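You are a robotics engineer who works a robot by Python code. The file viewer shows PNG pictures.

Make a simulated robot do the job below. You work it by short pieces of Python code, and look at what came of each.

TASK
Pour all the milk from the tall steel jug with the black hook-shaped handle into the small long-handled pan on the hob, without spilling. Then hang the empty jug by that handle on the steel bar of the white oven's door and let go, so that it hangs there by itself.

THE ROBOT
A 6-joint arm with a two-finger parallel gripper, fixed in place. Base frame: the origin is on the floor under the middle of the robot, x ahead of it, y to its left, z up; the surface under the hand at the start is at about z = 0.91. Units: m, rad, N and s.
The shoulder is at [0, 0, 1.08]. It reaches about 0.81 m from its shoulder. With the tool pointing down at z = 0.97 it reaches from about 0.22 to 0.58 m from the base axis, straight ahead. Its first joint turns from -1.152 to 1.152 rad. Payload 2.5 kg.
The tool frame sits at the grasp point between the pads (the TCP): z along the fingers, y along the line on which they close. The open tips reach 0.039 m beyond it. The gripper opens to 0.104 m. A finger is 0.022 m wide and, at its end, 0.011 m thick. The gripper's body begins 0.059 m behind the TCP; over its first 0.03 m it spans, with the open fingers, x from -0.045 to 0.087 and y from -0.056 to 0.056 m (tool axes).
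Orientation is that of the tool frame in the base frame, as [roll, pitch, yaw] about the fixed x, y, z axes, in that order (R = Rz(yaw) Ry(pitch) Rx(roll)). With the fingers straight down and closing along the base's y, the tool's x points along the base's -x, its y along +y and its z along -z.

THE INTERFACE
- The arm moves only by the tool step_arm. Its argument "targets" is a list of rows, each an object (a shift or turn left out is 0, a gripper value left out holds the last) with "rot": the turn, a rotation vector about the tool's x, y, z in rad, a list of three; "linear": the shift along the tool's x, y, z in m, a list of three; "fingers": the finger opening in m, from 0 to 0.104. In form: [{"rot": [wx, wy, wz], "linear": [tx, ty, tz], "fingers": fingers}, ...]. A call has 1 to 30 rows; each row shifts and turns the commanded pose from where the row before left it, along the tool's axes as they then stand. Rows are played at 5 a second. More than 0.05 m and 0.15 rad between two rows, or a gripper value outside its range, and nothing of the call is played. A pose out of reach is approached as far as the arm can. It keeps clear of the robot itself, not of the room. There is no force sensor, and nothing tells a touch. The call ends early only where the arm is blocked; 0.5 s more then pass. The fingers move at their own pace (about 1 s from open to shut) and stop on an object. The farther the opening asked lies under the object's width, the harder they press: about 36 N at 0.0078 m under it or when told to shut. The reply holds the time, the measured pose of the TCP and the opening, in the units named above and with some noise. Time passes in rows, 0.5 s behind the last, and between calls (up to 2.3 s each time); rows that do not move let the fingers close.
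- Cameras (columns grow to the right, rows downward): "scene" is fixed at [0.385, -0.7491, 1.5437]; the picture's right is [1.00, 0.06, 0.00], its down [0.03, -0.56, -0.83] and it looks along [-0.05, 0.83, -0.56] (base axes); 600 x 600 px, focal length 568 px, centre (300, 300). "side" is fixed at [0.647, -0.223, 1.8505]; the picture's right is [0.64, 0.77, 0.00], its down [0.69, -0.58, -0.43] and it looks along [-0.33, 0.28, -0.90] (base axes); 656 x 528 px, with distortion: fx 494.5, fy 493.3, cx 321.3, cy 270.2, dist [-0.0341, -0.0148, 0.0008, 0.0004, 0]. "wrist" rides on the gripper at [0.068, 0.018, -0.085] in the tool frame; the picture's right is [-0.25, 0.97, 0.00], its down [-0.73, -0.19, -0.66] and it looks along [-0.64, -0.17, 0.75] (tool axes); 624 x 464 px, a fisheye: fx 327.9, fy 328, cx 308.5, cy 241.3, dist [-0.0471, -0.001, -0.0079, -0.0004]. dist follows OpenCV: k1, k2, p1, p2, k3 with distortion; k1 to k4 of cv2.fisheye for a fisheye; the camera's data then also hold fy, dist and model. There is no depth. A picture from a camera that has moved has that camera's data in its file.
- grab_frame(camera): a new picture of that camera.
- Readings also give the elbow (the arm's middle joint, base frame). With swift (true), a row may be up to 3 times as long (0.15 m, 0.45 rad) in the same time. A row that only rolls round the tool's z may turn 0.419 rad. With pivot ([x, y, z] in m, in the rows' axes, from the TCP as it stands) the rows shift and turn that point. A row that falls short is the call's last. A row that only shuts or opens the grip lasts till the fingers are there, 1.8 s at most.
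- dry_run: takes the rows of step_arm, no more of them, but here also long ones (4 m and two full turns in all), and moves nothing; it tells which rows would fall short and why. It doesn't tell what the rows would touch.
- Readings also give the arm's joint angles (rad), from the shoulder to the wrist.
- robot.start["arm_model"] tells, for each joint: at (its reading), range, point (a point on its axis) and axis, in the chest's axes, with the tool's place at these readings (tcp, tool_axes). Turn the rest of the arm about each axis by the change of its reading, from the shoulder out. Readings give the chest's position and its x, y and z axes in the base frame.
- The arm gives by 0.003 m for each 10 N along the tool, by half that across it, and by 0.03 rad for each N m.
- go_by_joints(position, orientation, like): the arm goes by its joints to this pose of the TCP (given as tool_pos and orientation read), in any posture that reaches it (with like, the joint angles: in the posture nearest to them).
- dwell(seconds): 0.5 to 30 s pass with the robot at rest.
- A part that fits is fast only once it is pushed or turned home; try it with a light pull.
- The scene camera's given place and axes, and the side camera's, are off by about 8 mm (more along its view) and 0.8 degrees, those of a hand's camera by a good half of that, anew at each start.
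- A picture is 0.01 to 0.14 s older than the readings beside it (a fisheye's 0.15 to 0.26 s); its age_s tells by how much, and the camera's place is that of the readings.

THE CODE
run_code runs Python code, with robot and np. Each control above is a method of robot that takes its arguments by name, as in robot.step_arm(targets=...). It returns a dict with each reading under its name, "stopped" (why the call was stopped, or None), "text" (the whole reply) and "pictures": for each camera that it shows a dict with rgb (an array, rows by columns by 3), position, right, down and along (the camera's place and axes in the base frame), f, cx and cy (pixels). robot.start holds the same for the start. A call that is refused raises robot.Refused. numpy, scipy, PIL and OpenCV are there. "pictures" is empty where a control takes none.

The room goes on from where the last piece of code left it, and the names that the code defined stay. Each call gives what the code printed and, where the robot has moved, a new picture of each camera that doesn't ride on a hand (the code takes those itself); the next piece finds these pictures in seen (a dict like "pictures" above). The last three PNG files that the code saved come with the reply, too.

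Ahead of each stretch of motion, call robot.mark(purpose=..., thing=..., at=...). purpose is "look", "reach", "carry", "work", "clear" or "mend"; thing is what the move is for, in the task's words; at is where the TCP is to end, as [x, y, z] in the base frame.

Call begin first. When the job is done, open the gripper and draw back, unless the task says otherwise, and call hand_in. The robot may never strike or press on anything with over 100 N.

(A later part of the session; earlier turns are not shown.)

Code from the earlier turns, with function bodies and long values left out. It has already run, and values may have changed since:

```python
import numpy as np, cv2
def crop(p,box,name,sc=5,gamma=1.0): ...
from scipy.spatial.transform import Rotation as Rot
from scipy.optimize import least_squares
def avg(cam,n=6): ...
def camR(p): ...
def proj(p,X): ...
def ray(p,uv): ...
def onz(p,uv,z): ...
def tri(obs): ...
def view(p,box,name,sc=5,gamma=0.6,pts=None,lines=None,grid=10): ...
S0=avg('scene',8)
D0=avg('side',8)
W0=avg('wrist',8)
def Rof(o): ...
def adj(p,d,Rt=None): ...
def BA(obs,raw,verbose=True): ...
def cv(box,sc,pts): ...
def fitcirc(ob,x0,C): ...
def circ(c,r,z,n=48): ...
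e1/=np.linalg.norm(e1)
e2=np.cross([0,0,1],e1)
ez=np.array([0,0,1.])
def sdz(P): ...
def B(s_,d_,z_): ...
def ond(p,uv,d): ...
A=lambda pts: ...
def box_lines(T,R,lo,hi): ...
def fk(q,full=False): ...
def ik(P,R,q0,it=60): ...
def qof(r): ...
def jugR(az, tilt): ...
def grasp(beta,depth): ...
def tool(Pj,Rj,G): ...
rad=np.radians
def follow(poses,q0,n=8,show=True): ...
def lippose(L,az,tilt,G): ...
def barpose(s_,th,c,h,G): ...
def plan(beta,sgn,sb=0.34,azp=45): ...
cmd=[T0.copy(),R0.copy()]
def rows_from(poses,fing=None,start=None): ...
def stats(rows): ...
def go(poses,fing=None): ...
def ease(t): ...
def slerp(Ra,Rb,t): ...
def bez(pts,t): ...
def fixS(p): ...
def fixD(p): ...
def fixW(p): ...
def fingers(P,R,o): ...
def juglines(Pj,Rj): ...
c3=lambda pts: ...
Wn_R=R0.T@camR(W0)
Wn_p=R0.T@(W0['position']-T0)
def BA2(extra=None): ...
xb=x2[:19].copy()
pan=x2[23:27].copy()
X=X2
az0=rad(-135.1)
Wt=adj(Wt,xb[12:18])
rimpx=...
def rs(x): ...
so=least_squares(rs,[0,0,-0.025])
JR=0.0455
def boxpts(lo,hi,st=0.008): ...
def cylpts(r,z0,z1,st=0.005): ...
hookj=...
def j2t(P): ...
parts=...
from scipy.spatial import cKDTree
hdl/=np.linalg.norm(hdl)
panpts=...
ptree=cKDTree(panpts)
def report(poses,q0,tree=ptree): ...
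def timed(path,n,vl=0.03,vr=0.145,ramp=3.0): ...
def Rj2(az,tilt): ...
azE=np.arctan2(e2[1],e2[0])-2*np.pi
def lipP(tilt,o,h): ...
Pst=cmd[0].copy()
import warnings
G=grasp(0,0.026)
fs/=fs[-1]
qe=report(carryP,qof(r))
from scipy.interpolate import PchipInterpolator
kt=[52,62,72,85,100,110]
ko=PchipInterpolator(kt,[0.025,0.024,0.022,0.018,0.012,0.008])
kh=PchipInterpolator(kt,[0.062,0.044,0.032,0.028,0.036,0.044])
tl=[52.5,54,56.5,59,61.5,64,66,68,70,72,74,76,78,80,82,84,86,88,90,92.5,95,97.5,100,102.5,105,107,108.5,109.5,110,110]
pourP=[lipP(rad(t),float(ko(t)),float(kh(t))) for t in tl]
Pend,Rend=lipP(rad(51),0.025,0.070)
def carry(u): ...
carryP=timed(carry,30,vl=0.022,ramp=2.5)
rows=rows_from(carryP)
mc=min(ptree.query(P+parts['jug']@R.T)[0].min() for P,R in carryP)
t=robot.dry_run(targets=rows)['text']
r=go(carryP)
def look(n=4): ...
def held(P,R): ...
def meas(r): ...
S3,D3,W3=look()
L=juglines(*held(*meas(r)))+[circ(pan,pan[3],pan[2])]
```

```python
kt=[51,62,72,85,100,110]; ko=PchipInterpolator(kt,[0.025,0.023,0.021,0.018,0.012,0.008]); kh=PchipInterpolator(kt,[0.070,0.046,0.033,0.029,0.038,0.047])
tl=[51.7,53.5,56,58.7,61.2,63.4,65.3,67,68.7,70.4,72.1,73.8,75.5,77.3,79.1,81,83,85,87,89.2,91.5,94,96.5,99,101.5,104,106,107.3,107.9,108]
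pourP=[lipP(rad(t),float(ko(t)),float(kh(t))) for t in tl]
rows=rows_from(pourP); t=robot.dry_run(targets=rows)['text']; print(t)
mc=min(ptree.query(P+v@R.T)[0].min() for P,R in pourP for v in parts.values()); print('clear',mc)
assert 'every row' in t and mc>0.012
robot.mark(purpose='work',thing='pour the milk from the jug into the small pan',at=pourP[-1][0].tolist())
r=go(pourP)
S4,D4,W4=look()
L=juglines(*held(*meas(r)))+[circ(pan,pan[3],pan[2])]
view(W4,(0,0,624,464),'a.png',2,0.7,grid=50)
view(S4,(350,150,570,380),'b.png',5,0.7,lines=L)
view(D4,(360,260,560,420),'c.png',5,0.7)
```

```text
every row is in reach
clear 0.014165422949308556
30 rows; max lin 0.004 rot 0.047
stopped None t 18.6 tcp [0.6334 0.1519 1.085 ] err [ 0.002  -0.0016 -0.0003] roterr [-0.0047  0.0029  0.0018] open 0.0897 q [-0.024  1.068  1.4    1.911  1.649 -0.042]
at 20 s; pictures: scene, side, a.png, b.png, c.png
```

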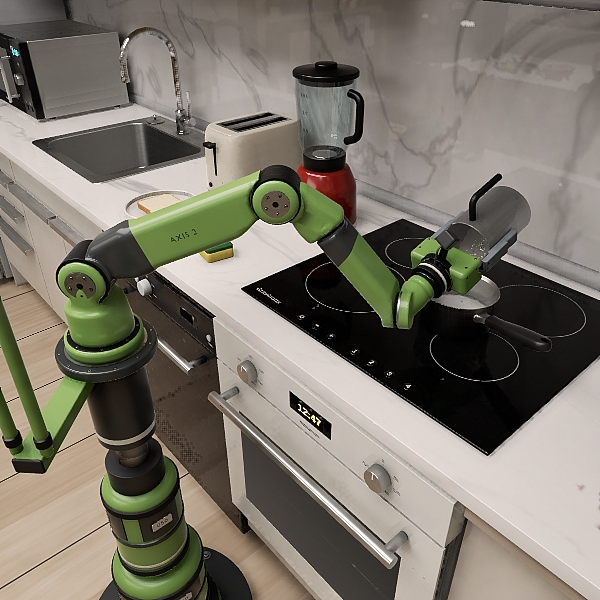

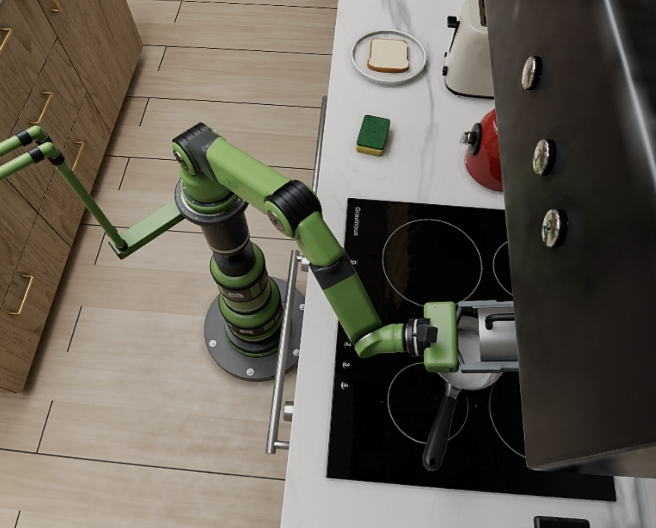

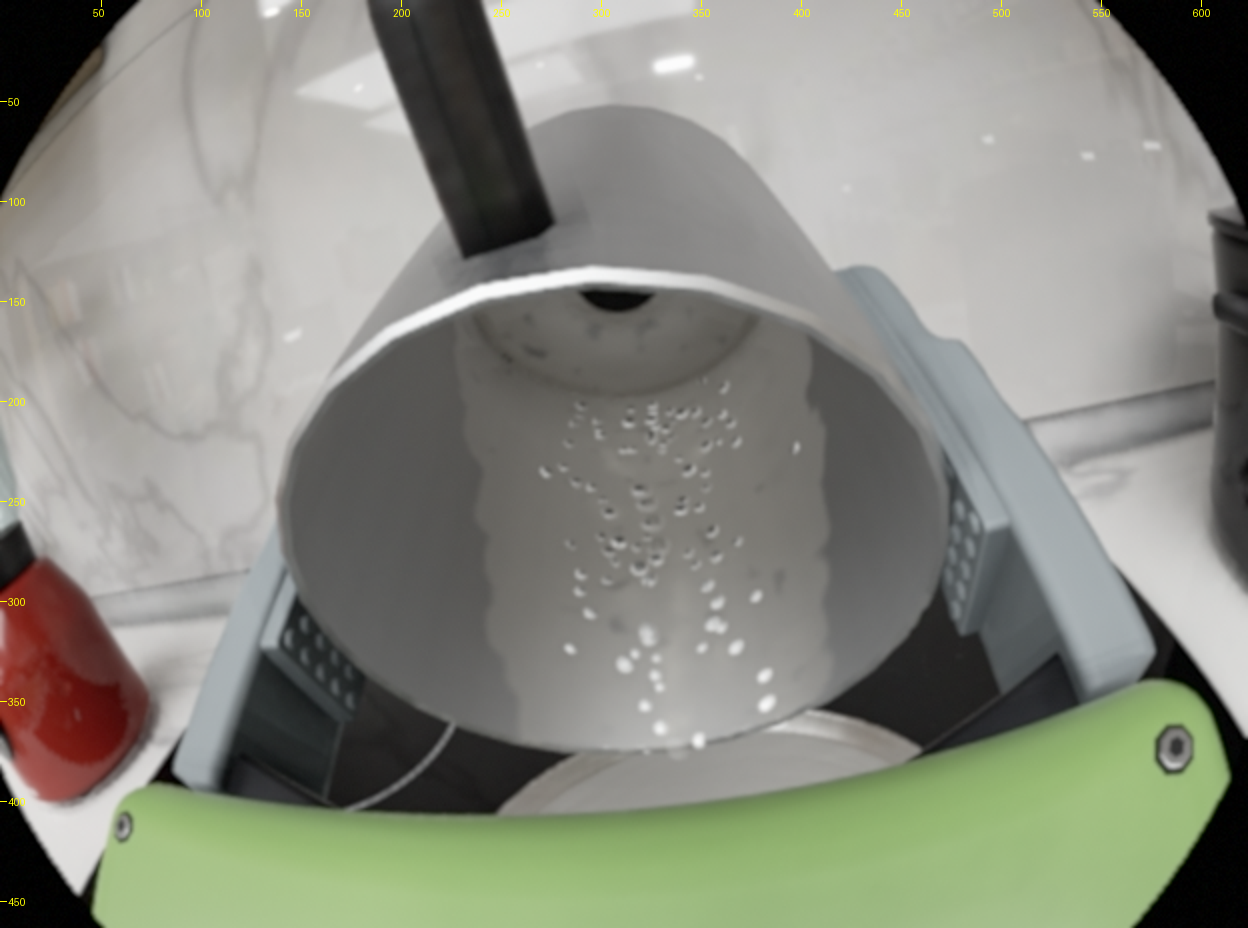

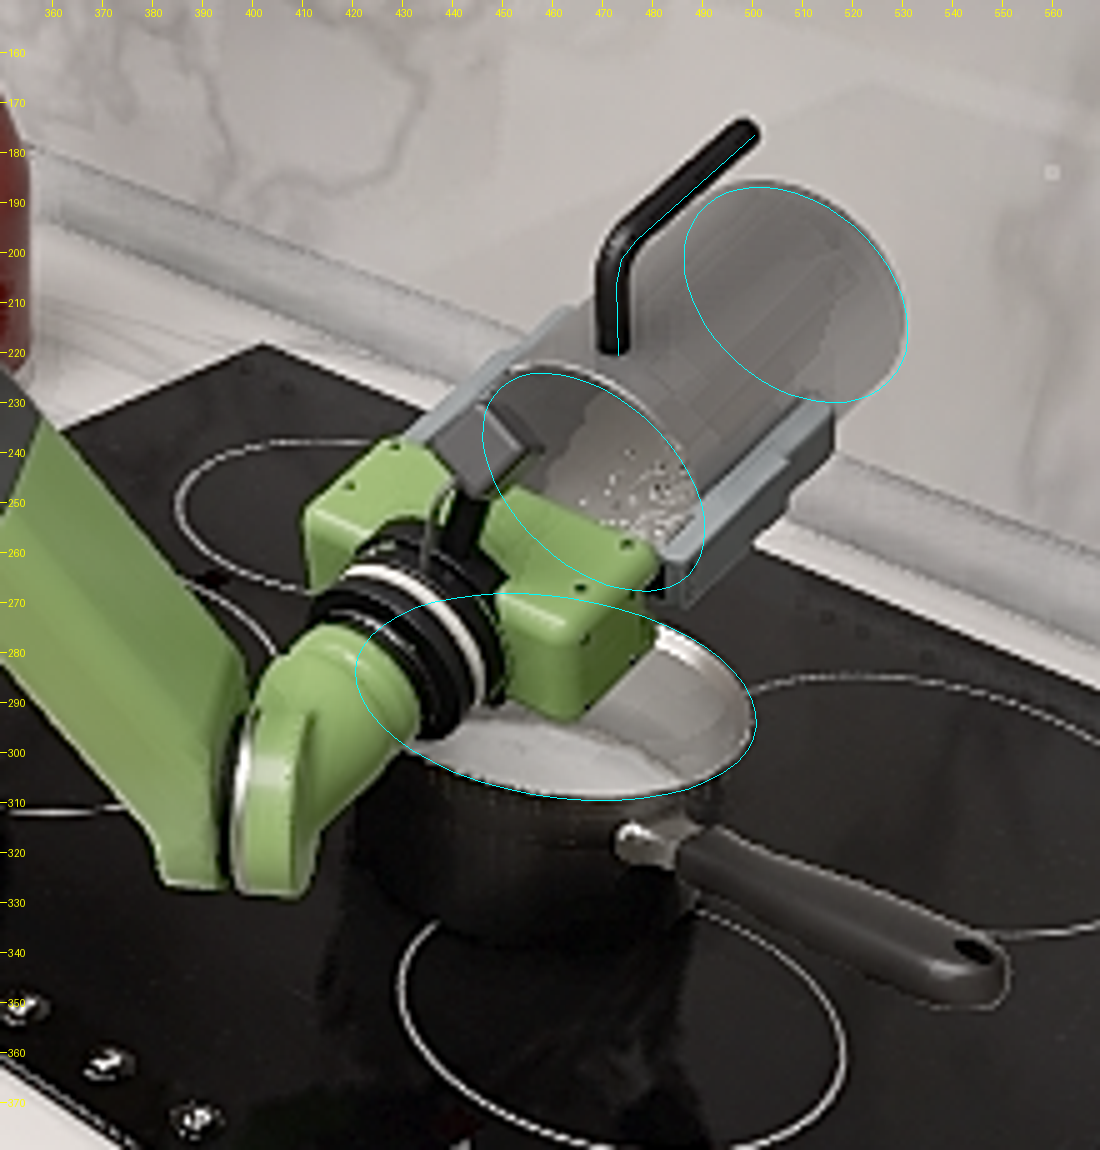

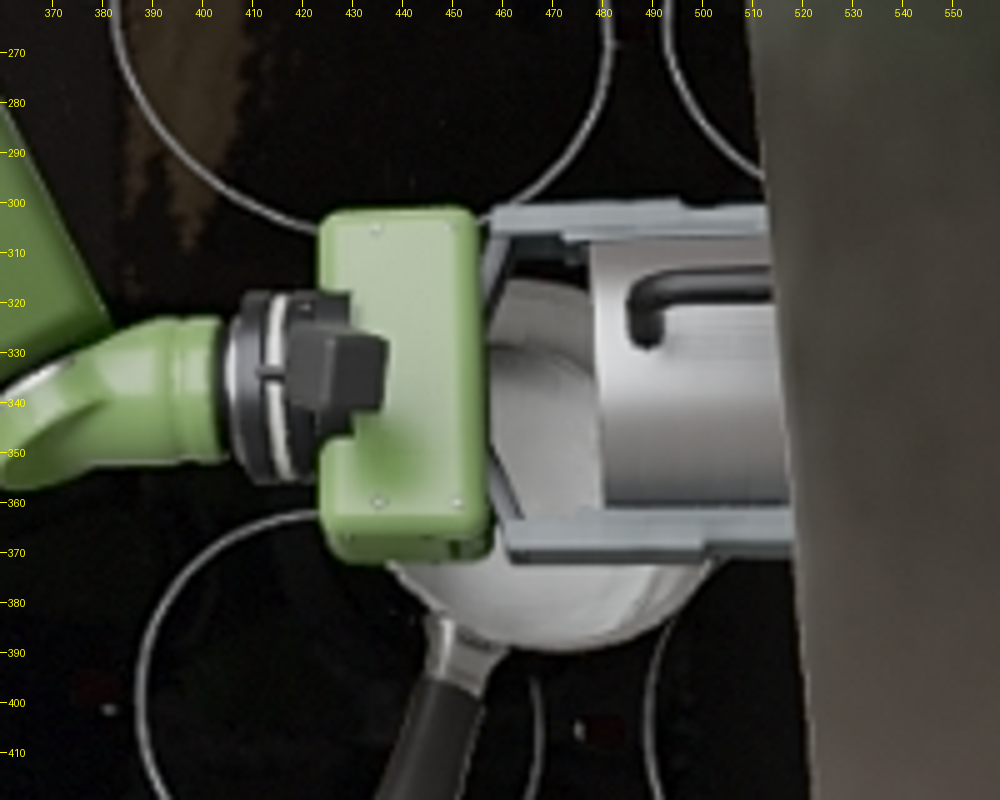

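```python
r4=r
r=robot.dwell(seconds=2.5)
S5,D5,W5=look()
view(W5,(120,100,500,420),'a.png',3,0.7,grid=50)
view(S5,(455,165,515,235),'b.png',14,0.7,lines=juglines(*held(*meas(r))))
view(S3,(490,175,540,220),'c.png',16,0.7)
print(meas(r))
```

```text
(array([0.6335, 0.152 , 1.0849]), array([[-0.2151,  0.7092,  0.6714],
       [-0.2147, -0.705 ,  0.6759],
       [ 0.9527,  0.0012,  0.3039]]))
at 23 s; pictures: scene, side, a.png, b.png, c.png
```

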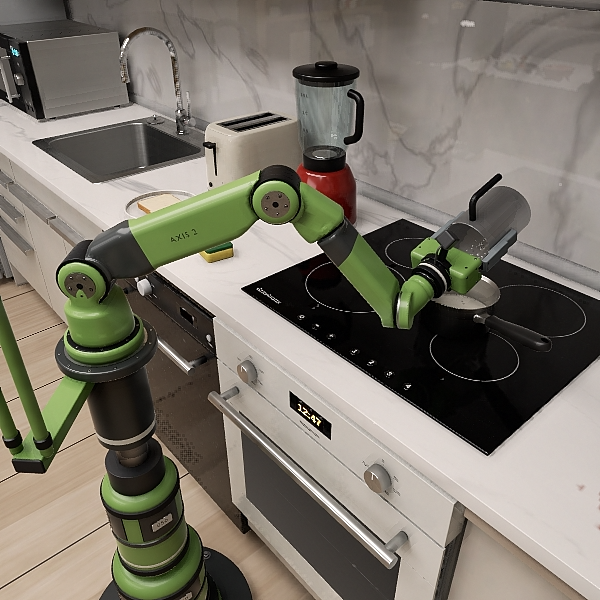

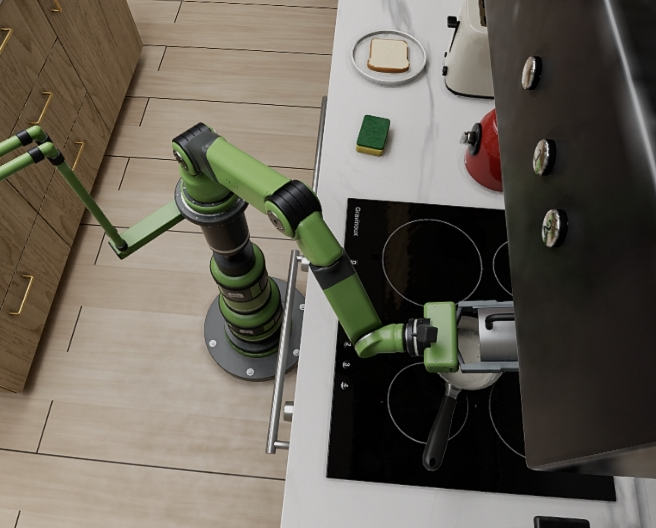

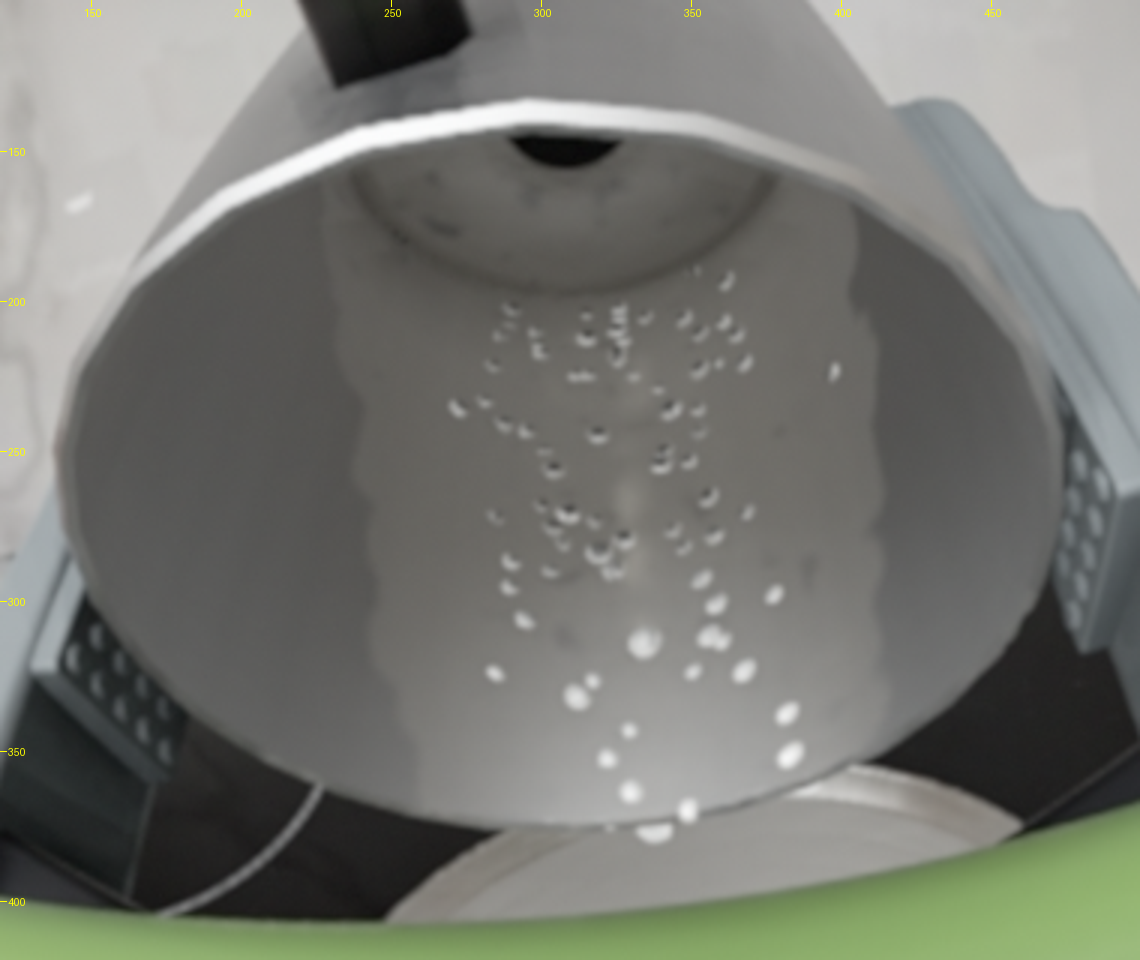

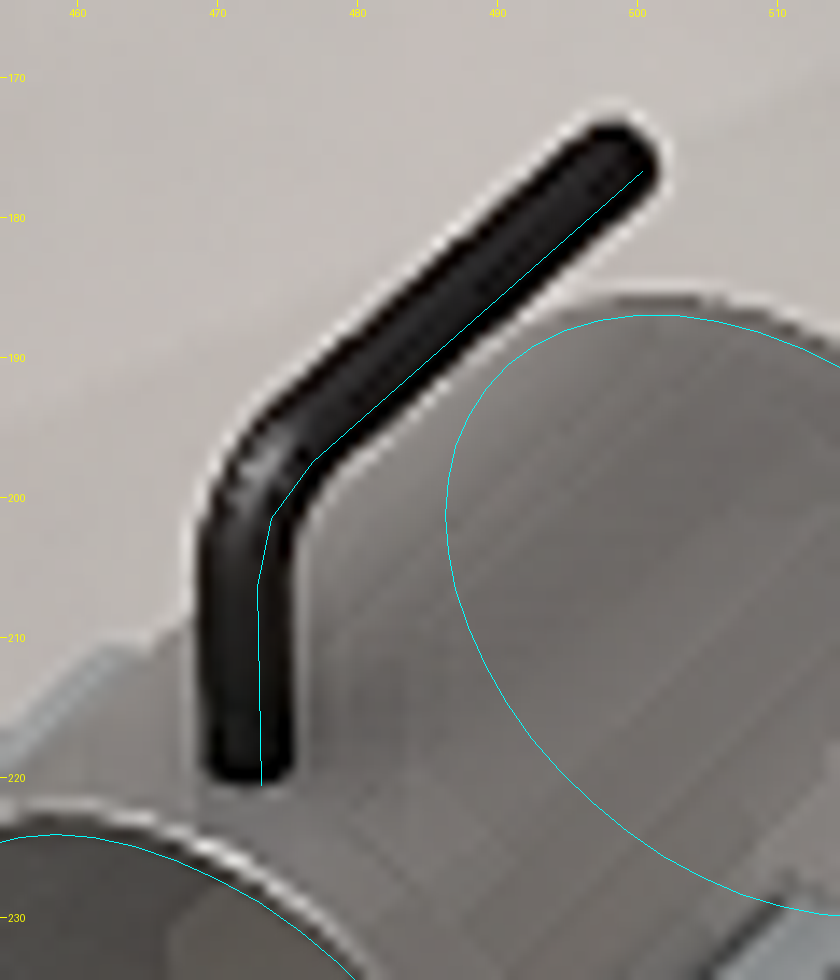

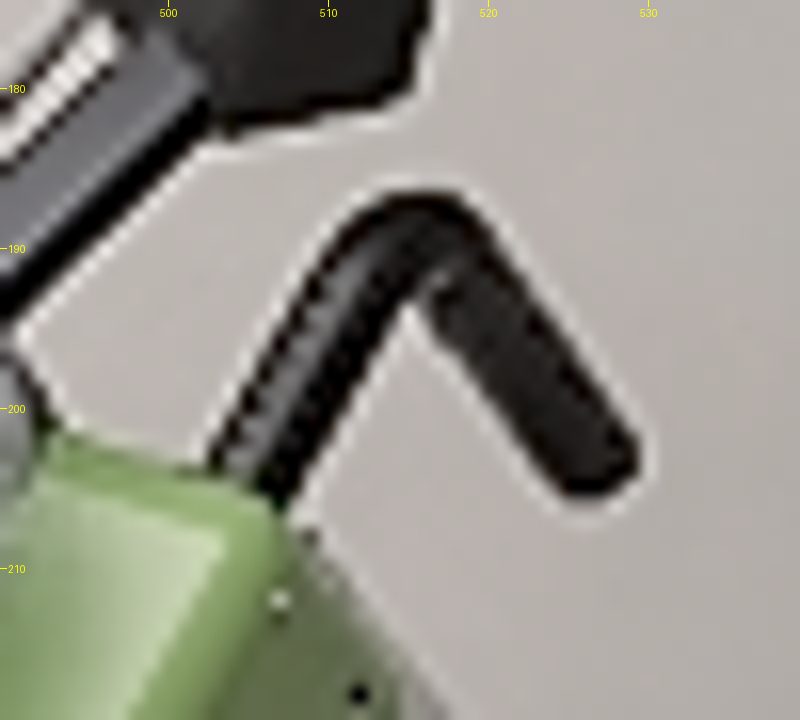

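```python
barA,barB=X['barL'],X['barR']; print(sdz(barA),sdz(barB))
Sc,Dc=fixS(S0),fixD(D0)
for uv in cv((240,180),4,[(150,680),(185,680)]): print('bar edge',sdz(onz(Dc,uv,barA[2])))
for uv in A([(186,238),(855,820)]): print('post foot',sdz(onz(Sc,uv,barA[2])))
SB=0.32; BD=0.177; BZ=0.7257; BR=0.0095
# bar centre in the jug's frame when seated in the hook's corner
U0=0.0865-0.006-BR; V0=-0.017-0.006-BR
def barP(th,c,h):
    Rj=Rj2(azE,th); return tool(B(SB,BD,BZ)-Rj@np.array([U0-c,0,V0-h]),Rj,G)
Pab,Rab=barP(rad(19),0.008,0.088); print('above',sdz(Pab))
ss=np.arange(0.1,0.56,0.004)
env=np.vstack([panpts]+[np.array([B(s_,d_,0.918) for s_ in ss for d_ in np.arange(0.228,0.7,0.006)])]+[np.array([B(s_,0.226,z_) for s_ in ss for z_ in np.arange(0.55,0.918,0.004)])]+
   [np.array([B(s_,BD+BR*np.cos(a),BZ+BR*np.sin(a)) for s_ in ss for a in np.linspace(0,6.28,20)])]+[np.array([B(0.442+0.021*np.cos(a),d_,0.82+0.021*np.sin(a)) for d_ in (0.204,0.212,0.22) for a in np.linspace(0,6.28,20)])])
etree=cKDTree(env)
a=sdz(cmd[0]); b=sdz(Pab)
from scipy.interpolate import CubicSpline
uk=[0,0.12,0.28,0.5,0.72,0.86,1]
kd=PchipInterpolator(uk,[a[1],a[1]+0.002,0.47,0.27,0.085,0.066,b[1]]); kz=PchipInterpolator(uk,[a[2],1.105,1.128,1.115,1.02,0.905,b[2]]); ktl=PchipInterpolator(uk,[108,88,64,40,24,20,19])
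def back(u): return B(a[0]+(b[0]-a[0])*ease(u),float(kd(u)),float(kz(u))),Rj2(azE,rad(float(ktl(u))))@G[1]
backP=timed(back,30,vl=0.035,vr=0.11,ramp=4); rows=rows_from(backP); stats(rows)
qe=report(backP,qof(r),etree)
print(robot.dry_run(targets=rows)['text'])
insP=[barP(rad(t),c,h) for t,c,h in [(19,0.008,0.06),(19,0.007,0.03),(19,0.005,0.01),(22,0.002,0.003),(25,0.0,0.001)]]
report(insP,qe,etree)
```

```text
[0.0235 0.1766 0.7258] [0.5193 0.1773 0.7256]
bar edge [0.2896 0.1644 0.7258]
bar edge [0.2877 0.1848 0.7258]
post foot [0.0443 0.2252 0.7258]
post foot [0.4997 0.2257 0.7258]
above [0.32   0.0867 0.7945]
30 rows; max lin 0.035 rot 0.110
0 [0.339 0.555 1.086] tilt 108 [-0.03  1.06  1.41  1.91  1.65 -0.04] dq 0.01 e 0.0000 {'jug': 0.062, 'hook': 0.153, 'hand': 0.019} zmin 0.962
1 [0.339 0.555 1.088] tilt 106 [-0.02  1.04  1.42  1.92  1.59 -0.01] dq 0.05 e 0.0000 {'jug': 0.063, 'hook': 0.156, 'hand': 0.024} zmin 0.972
2 [0.339 0.556 1.092] tilt 101 [-0.02  0.99  1.44  1.91  1.49  0.07] dq 0.11 e 0.0000 {'jug': 0.065, 'hook': 0.16, 'hand': 0.036} zmin 0.994
3 [0.338 0.557 1.098] tilt 95 [-0.02  0.93  1.46  1.89  1.33  0.18] dq 0.15 e 0.0000 {'jug': 0.067, 'hook': 0.165, 'hand': 0.053} zmin 1.025
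4 [0.338 0.557 1.104] tilt 89 [-0.02  0.87  1.46  1.85  1.18  0.32] dq 0.16 e 0.0000 {'jug': 0.068, 'hook': 0.17, 'hand': 0.07} zmin 1.057
5 [0.337 0.551 1.111] tilt 83 [-0.01  0.8   1.46  1.76  1.05  0.48] dq 0.16 e 0.0000 {'jug': 0.067, 'hook': 0.177, 'hand': 0.084} zmin 1.054
6 [0.337 0.532 1.118] tilt 77 [0.01 0.72 1.5  1.63 0.96 0.64] dq 0.16 e 0.0000 {'jug': 0.062, 'hook': 0.187, 'hand': 0.097} zmin 1.052
7 [0.336 0.506 1.124] tilt 71 [0.04 0.64 1.54 1.48 0.91 0.79] dq 0.15 e 0.0000 {'jug': 0.067, 'hook': 0.186, 'hand': 0.111} zmin 1.051
8 [0.335 0.477 1.128] tilt 65 [0.07 0.57 1.59 1.31 0.89 0.92] dq 0.17 e 0.0000 {'jug': 0.076, 'hook': 0.184, 'hand': 0.112} zmin 1.047
9 [0.334 0.448 1.128] tilt 60 [0.11 0.51 1.63 1.15 0.89 1.04] dq 0.16 e 0.0000 {'jug': 0.066, 'hook': 0.181, 'hand': 0.109} zmin 1.041
10 [0.333 0.415 1.127] tilt 56 [0.15 0.45 1.68 1.01 0.91 1.11] dq 0.14 e 0.0000 {'jug': 0.046, 'hook': 0.178, 'hand': 0.11} zmin 1.036
11 [0.332 0.382 1.125] tilt 52 [0.2  0.4  1.72 0.89 0.94 1.15] dq 0.12 e 0.0000 {'jug': 0.054, 'hook': 0.162, 'hand': 0.12} zmin 1.031
12 [0.332 0.348 1.122] tilt 48 [0.26 0.35 1.77 0.78 0.98 1.18] dq 0.11 e 0.0000 {'jug': 0.083, 'hook': 0.151, 'hand': 0.139} zmin 1.026
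13 [0.331 0.314 1.12 ] tilt 44 [0.31 0.31 1.81 0.68 1.02 1.18] dq 0.10 e 0.0000 {'jug': 0.103, 'hook': 0.147, 'hand': 0.161} zmin 1.021
14 [0.33  0.28  1.116] tilt 41 [0.38 0.27 1.85 0.58 1.06 1.18] dq 0.10 e 0.0000 {'jug': 0.097, 'hook': 0.151, 'hand': 0.161} zmin 1.015
15 [0.329 0.246 1.111] tilt 38 [0.44 0.24 1.88 0.49 1.1  1.16] dq 0.09 e 0.0000 {'jug': 0.091, 'hook': 0.161, 'hand': 0.155} zmin 1.009
16 [0.328 0.212 1.102] tilt 35 [0.51 0.22 1.92 0.43 1.12 1.12] dq 0.07 e 0.0000 {'jug': 0.08, 'hook': 0.176, 'hand': 0.145} zmin 0.998
17 [0.327 0.179 1.09 ] tilt 32 [0.58 0.21 1.96 0.38 1.13 1.07] dq 0.07 e 0.0000 {'jug': 0.077, 'hook': 0.16, 'hand': 0.138} zmin 0.986
18 [0.326 0.148 1.075] tilt 30 [0.65 0.21 2.   0.34 1.12 1.01] dq 0.07 e 0.0000 {'jug': 0.082, 'hook': 0.14, 'hand': 0.137} zmin 0.970
19 [0.325 0.118 1.056] tilt 27 [0.72 0.23 2.04 0.31 1.09 0.96] dq 0.07 e 0.0000 {'jug': 0.08, 'hook': 0.118, 'hand': 0.136} zmin 0.952
20 [0.324 0.093 1.033] tilt 25 [0.77 0.26 2.08 0.3  1.03 0.91] dq 0.06 e 0.0000 {'jug': 0.073, 'hook': 0.094, 'hand': 0.138} zmin 0.929
21 [0.323 0.079 1.001] tilt 23 [0.79 0.32 2.13 0.34 0.91 0.88] dq 0.12 e 0.0000 {'jug': 0.071, 'hook': 0.069, 'hand': 0.134} zmin 0.897
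22 [0.322 0.072 0.967] tilt 22 [0.8  0.4  2.17 0.42 0.79 0.84] dq 0.13 e 0.0000 {'jug': 0.078, 'hook': 0.054, 'hand': 0.131} zmin 0.863
23 [0.321 0.067 0.932] tilt 21 [0.8  0.49 2.2  0.53 0.67 0.76] dq 0.12 e 0.0000 {'jug': 0.083, 'hook': 0.054, 'hand': 0.135} zmin 0.828
24 [0.321 0.066 0.897] tilt 20 [0.8  0.59 2.22 0.68 0.56 0.65] dq 0.15 e 0.0000 {'jug': 0.085, 'hook': 0.056, 'hand': 0.125} zmin 0.793
25 [0.32  0.069 0.862] tilt 19 [0.79 0.69 2.22 0.88 0.47 0.49] dq 0.20 e 0.0000 {'jug': 0.062, 'hook': 0.053, 'hand': 0.105} zmin 0.758
26 [0.32  0.076 0.83 ] tilt 19 [0.76 0.8  2.2  1.1  0.41 0.31] dq 0.23 e 0.0000 {'jug': 0.031, 'hook': 0.047, 'hand': 0.089} zmin 0.726
27 [0.32  0.082 0.807] tilt 19 [0.74 0.87 2.19 1.27 0.39 0.16] dq 0.17 e 0.0000 {'jug': 0.013, 'hook': 0.036, 'hand': 0.077} zmin 0.703
28 [0.32  0.086 0.796] tilt 19 [0.73 0.91 2.17 1.35 0.39 0.09] dq 0.08 e 0.0000 {'jug': 0.008, 'hook': 0.027, 'hand': 0.068} zmin 0.693
29 [0.32  0.087 0.795] tilt 19 [0.73 0.91 2.17 1.36 0.39 0.08] dq 0.01 e 0.0000 {'jug': 0.008, 'hook': 0.026, 'hand': 0.067} zmin 0.691
every row is in reach
0 [0.32  0.096 0.768] tilt 19 [ 0.7   1.    2.14  1.54  0.38 -0.08] dq 0.18 e 0.0000 {'jug': 0.008, 'hook': 0.014, 'hand': 0.049} zmin 0.664
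1 [0.32  0.105 0.739] tilt 19 [ 0.67  1.09  2.09  1.7   0.39 -0.22] dq 0.15 e 0.0000 {'jug': 0.009, 'hook': 0.013, 'hand': 0.044} zmin 0.636
2 [0.32  0.109 0.72 ] tilt 19 [ 0.66  1.15  2.05  1.78  0.4  -0.29] dq 0.08 e 0.0000 {'jug': 0.011, 'hook': 0.011, 'hand': 0.046} zmin 0.616
3 [0.32  0.109 0.709] tilt 22 [ 0.69  1.2   2.03  1.76  0.46 -0.34] dq 0.06 e 0.0000 {'jug': 0.014, 'hook': 0.008, 'hand': 0.049} zmin 0.604
4 [0.32  0.109 0.702] tilt 25 [ 0.72  1.23  2.01  1.71  0.53 -0.36] dq 0.06 e 0.0000 {'jug': 0.016, 'hook': 0.006, 'hand': 0.051} zmin 0.598
at 23 s; pictures: scene, side
```

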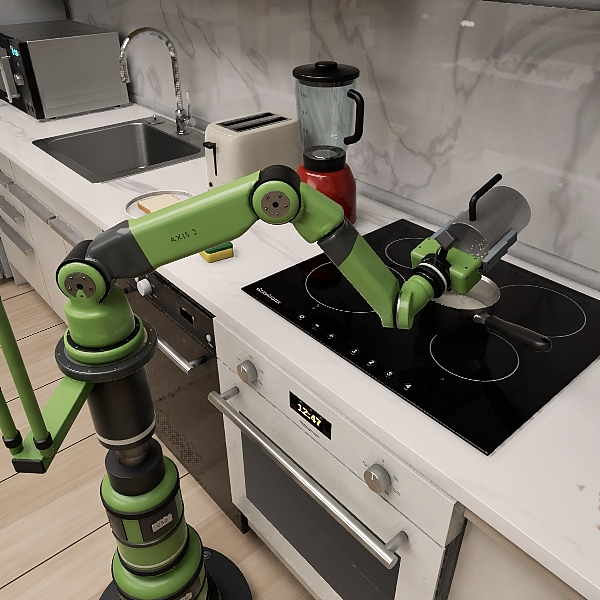

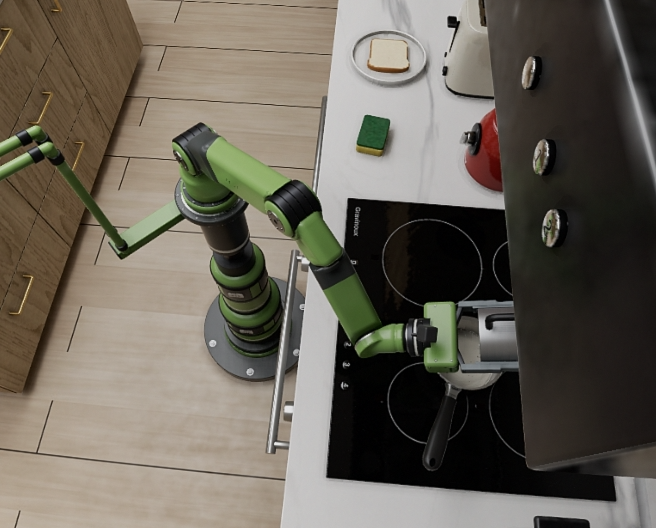

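```python
Pab,Rab=barP(rad(19),0.004,0.092); b=sdz(Pab)
kd=PchipInterpolator(uk,[a[1],a[1]+0.002,0.47,0.27,0.092,0.072,b[1]]); kz=PchipInterpolator(uk,[a[2],1.105,1.128,1.115,1.02,0.905,b[2]])
backP=timed(back,30,vl=0.035,vr=0.11,ramp=4); rows=rows_from(backP)
mc=min(etree.query(P+v@R.T)[0].min() for P,R in backP for v in parts.values()); t=robot.dry_run(targets=rows)['text']; print(mc,t)
assert mc>0.01 and 'every row' in t
robot.mark(purpose='carry',thing="empty jug, to the steel bar of the white oven's door",at=barP(rad(24),0.001,0.001)[0].tolist())
r=go(backP)
S6,D6,W6=look()
barlines=[np.linspace(B(0.0235,BD+o,BZ),B(0.519,BD+o,BZ),40) for o in (0,)]
L=juglines(*held(*meas(r)))+barlines
view(W6,(0,0,624,464),'a.png',2,0.7,lines=L,grid=50)
view(S6,(170,330,370,560),'b.png',5,0.7,lines=L)
view(D6,(180,270,340,430),'c.png',6,0.7,lines=L)
```

```text
0.012478205252385254 every row is in reach
30 rows; max lin 0.035 rot 0.109
stopped None t 29.4 tcp [ 0.2833 -0.1692  0.7944] err [-0.0009 -0.001  -0.0026] roterr [ 0.0055  0.0007 -0.0001] open 0.0897 q [0.745 0.911 2.169 1.323 0.391 0.099]
at 29 s; pictures: scene, side, a.png, b.png, c.png
```

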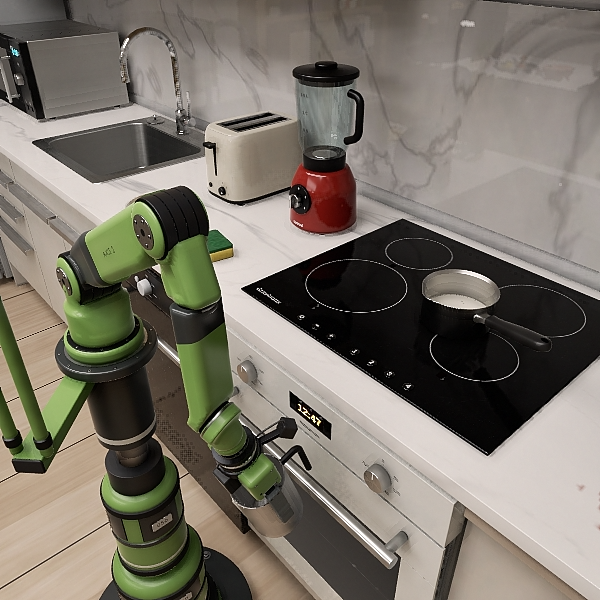

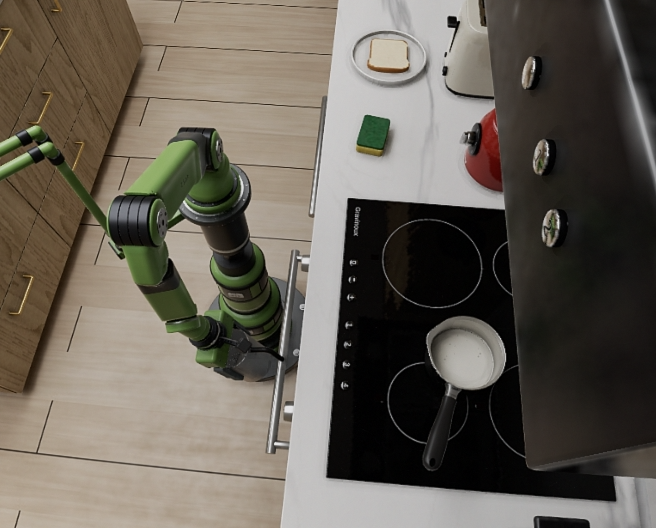

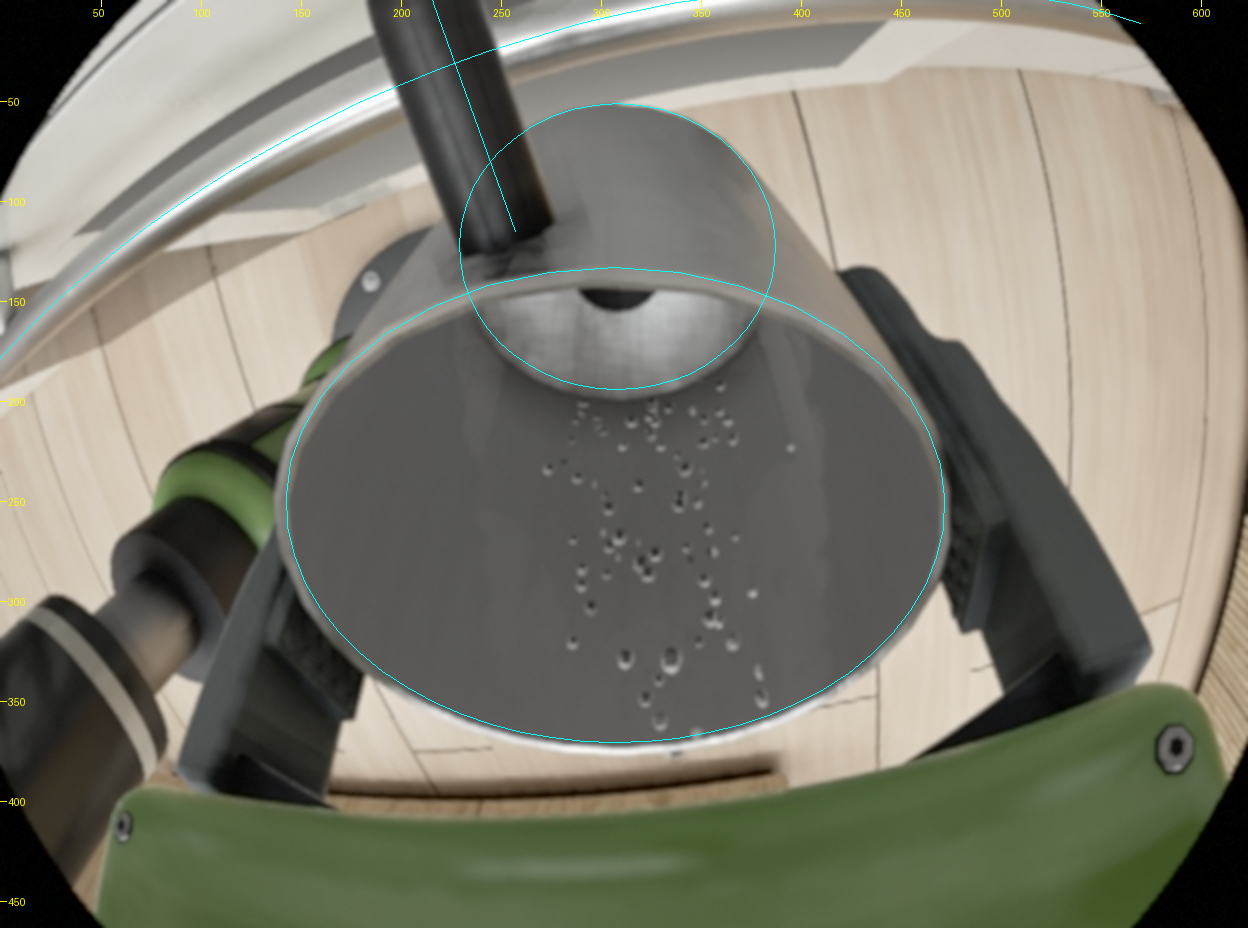

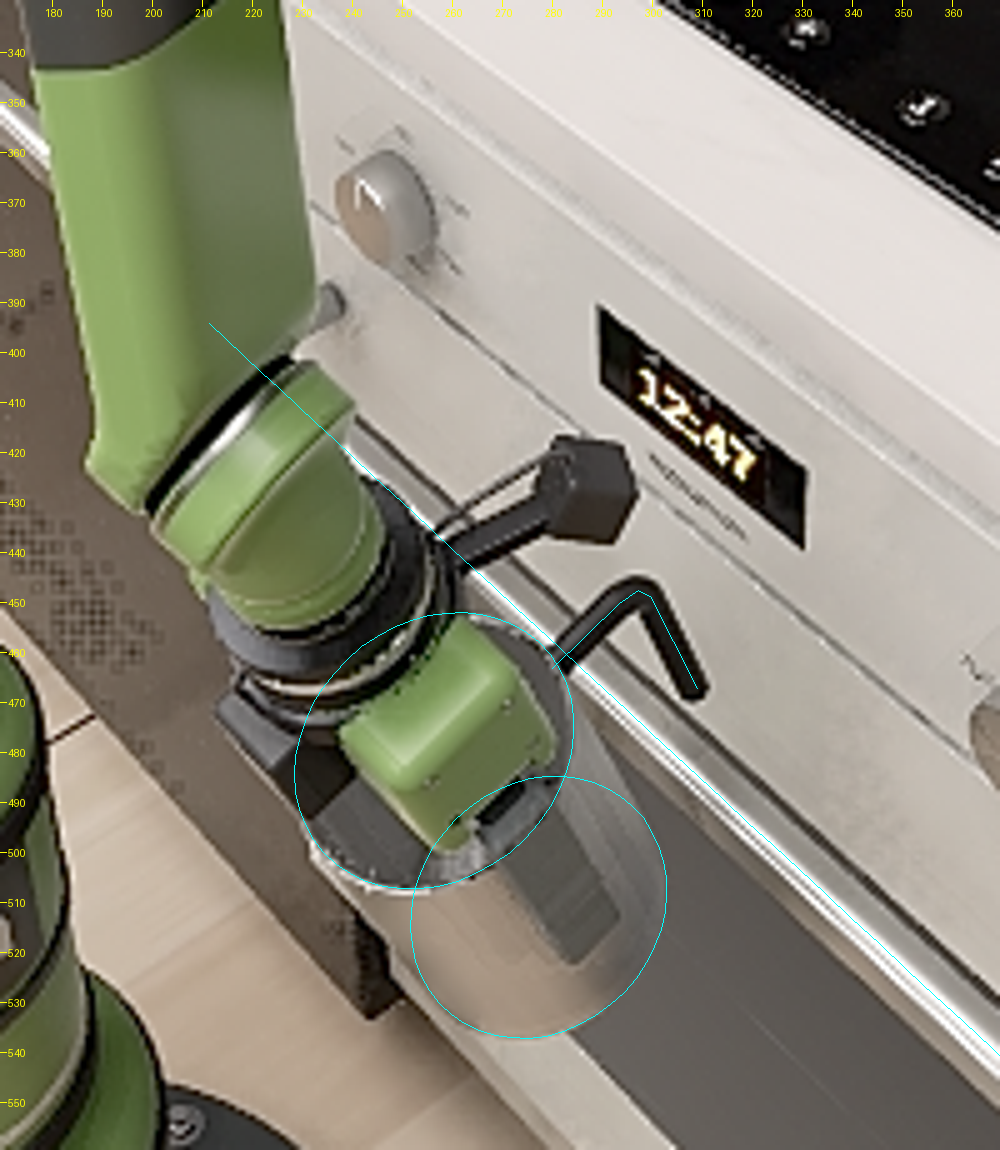

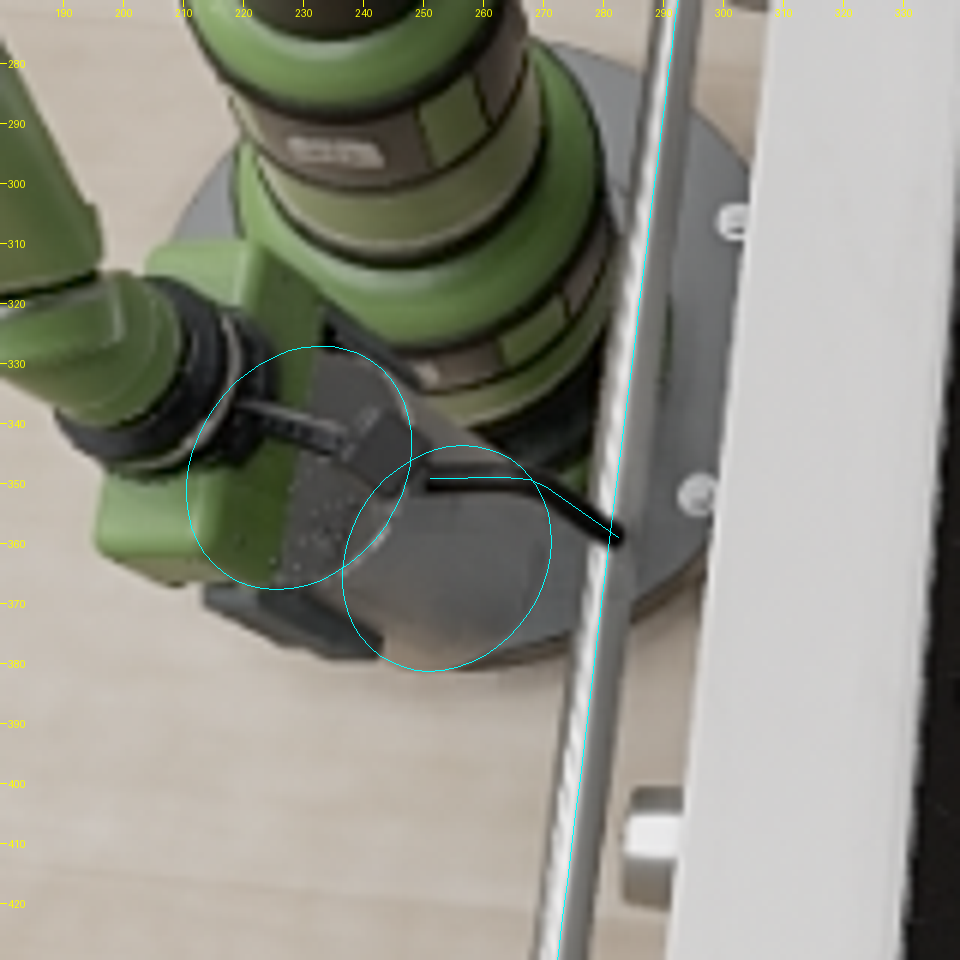

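```python
tip,e=tri([(S6,np.array([308.1,468.1])),(D6,np.array([282.8,359.]))]); Pm,Rm=meas(r); Pj,Rj=held(Pm,Rm)
print('tip',sdz(tip),e,'in jug frame',Rj.T@(tip-Pj),'bar in jug frame',Rj.T@(B(SB,BD,BZ)-Pj))
BR=0.010; U0=0.086-0.006-BR; V0=-0.017-0.006-BR
hs=[0.088,0.080,0.069,0.057,0.045,0.034,0.024,0.016,0.010,0.006,0.004,0.003,0.003]
cs=[0.005,0.0065,0.0075,0.0075,0.0075,0.007,0.0065,0.0055,0.0045,0.0035,0.003,0.0025,0.0025]
ts=[19,19,19,19,19,19.3,19.8,20.5,21.2,21.8,22.3,22.5,22.5]
insP=[barP(rad(t),c,h) for t,c,h in zip(ts,cs,hs)]
print([round(float(etree.query(P+parts['hook']@R.T)[0].min()-0.006),4) for P,R in insP])
print(robot.dry_run(targets=rows_from(insP))['text'])
assert np.linalg.norm((Rj.T@(tip-Pj))[[0,2]]-[0.086,-0.094])<0.004
r=go(insP)
S7,D7,W7=look()
Pj,Rj=held(*meas(r)); print('bar in jug frame',Rj.T@(B(SB,BD,BZ)-Pj),U0,V0)
L=juglines(Pj,Rj)+barlines
view(W7,(0,0,624,464),'a.png',2,0.7,lines=L,grid=50)
view(S7,(220,420,370,580),'b.png',7,0.6,lines=L)
view(D7,(220,300,320,400),'c.png',9,0.7,lines=L)
```

```text
tip [0.3184 0.1835 0.7547] [array([0.2, 0.1]), array([-0.1, -0.2])] in jug frame [ 0.0845  0.0015 -0.0974] bar in jug frame [ 0.0687 -0.0002 -0.1227]
[0.0187, 0.014, 0.0093, 0.008, 0.008, 0.0076, 0.007, 0.0061, 0.005, 0.0042, 0.0035, 0.0031, 0.0031]
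every row is in reach
13 rows; max lin 0.012 rot 0.012
stopped None t 32.0 tcp [ 0.3063 -0.1475  0.7106] err [0.0015 0.0001 0.0015] roterr [ 0.0005 -0.0013 -0.0008] open 0.0897 q [ 0.688  1.203  2.021  1.742  0.473 -0.332]
bar in jug frame [ 0.0659  0.0011 -0.037 ] 0.06999999999999999 -0.033
at 32 s; pictures: scene, side, a.png, b.png, c.png
```

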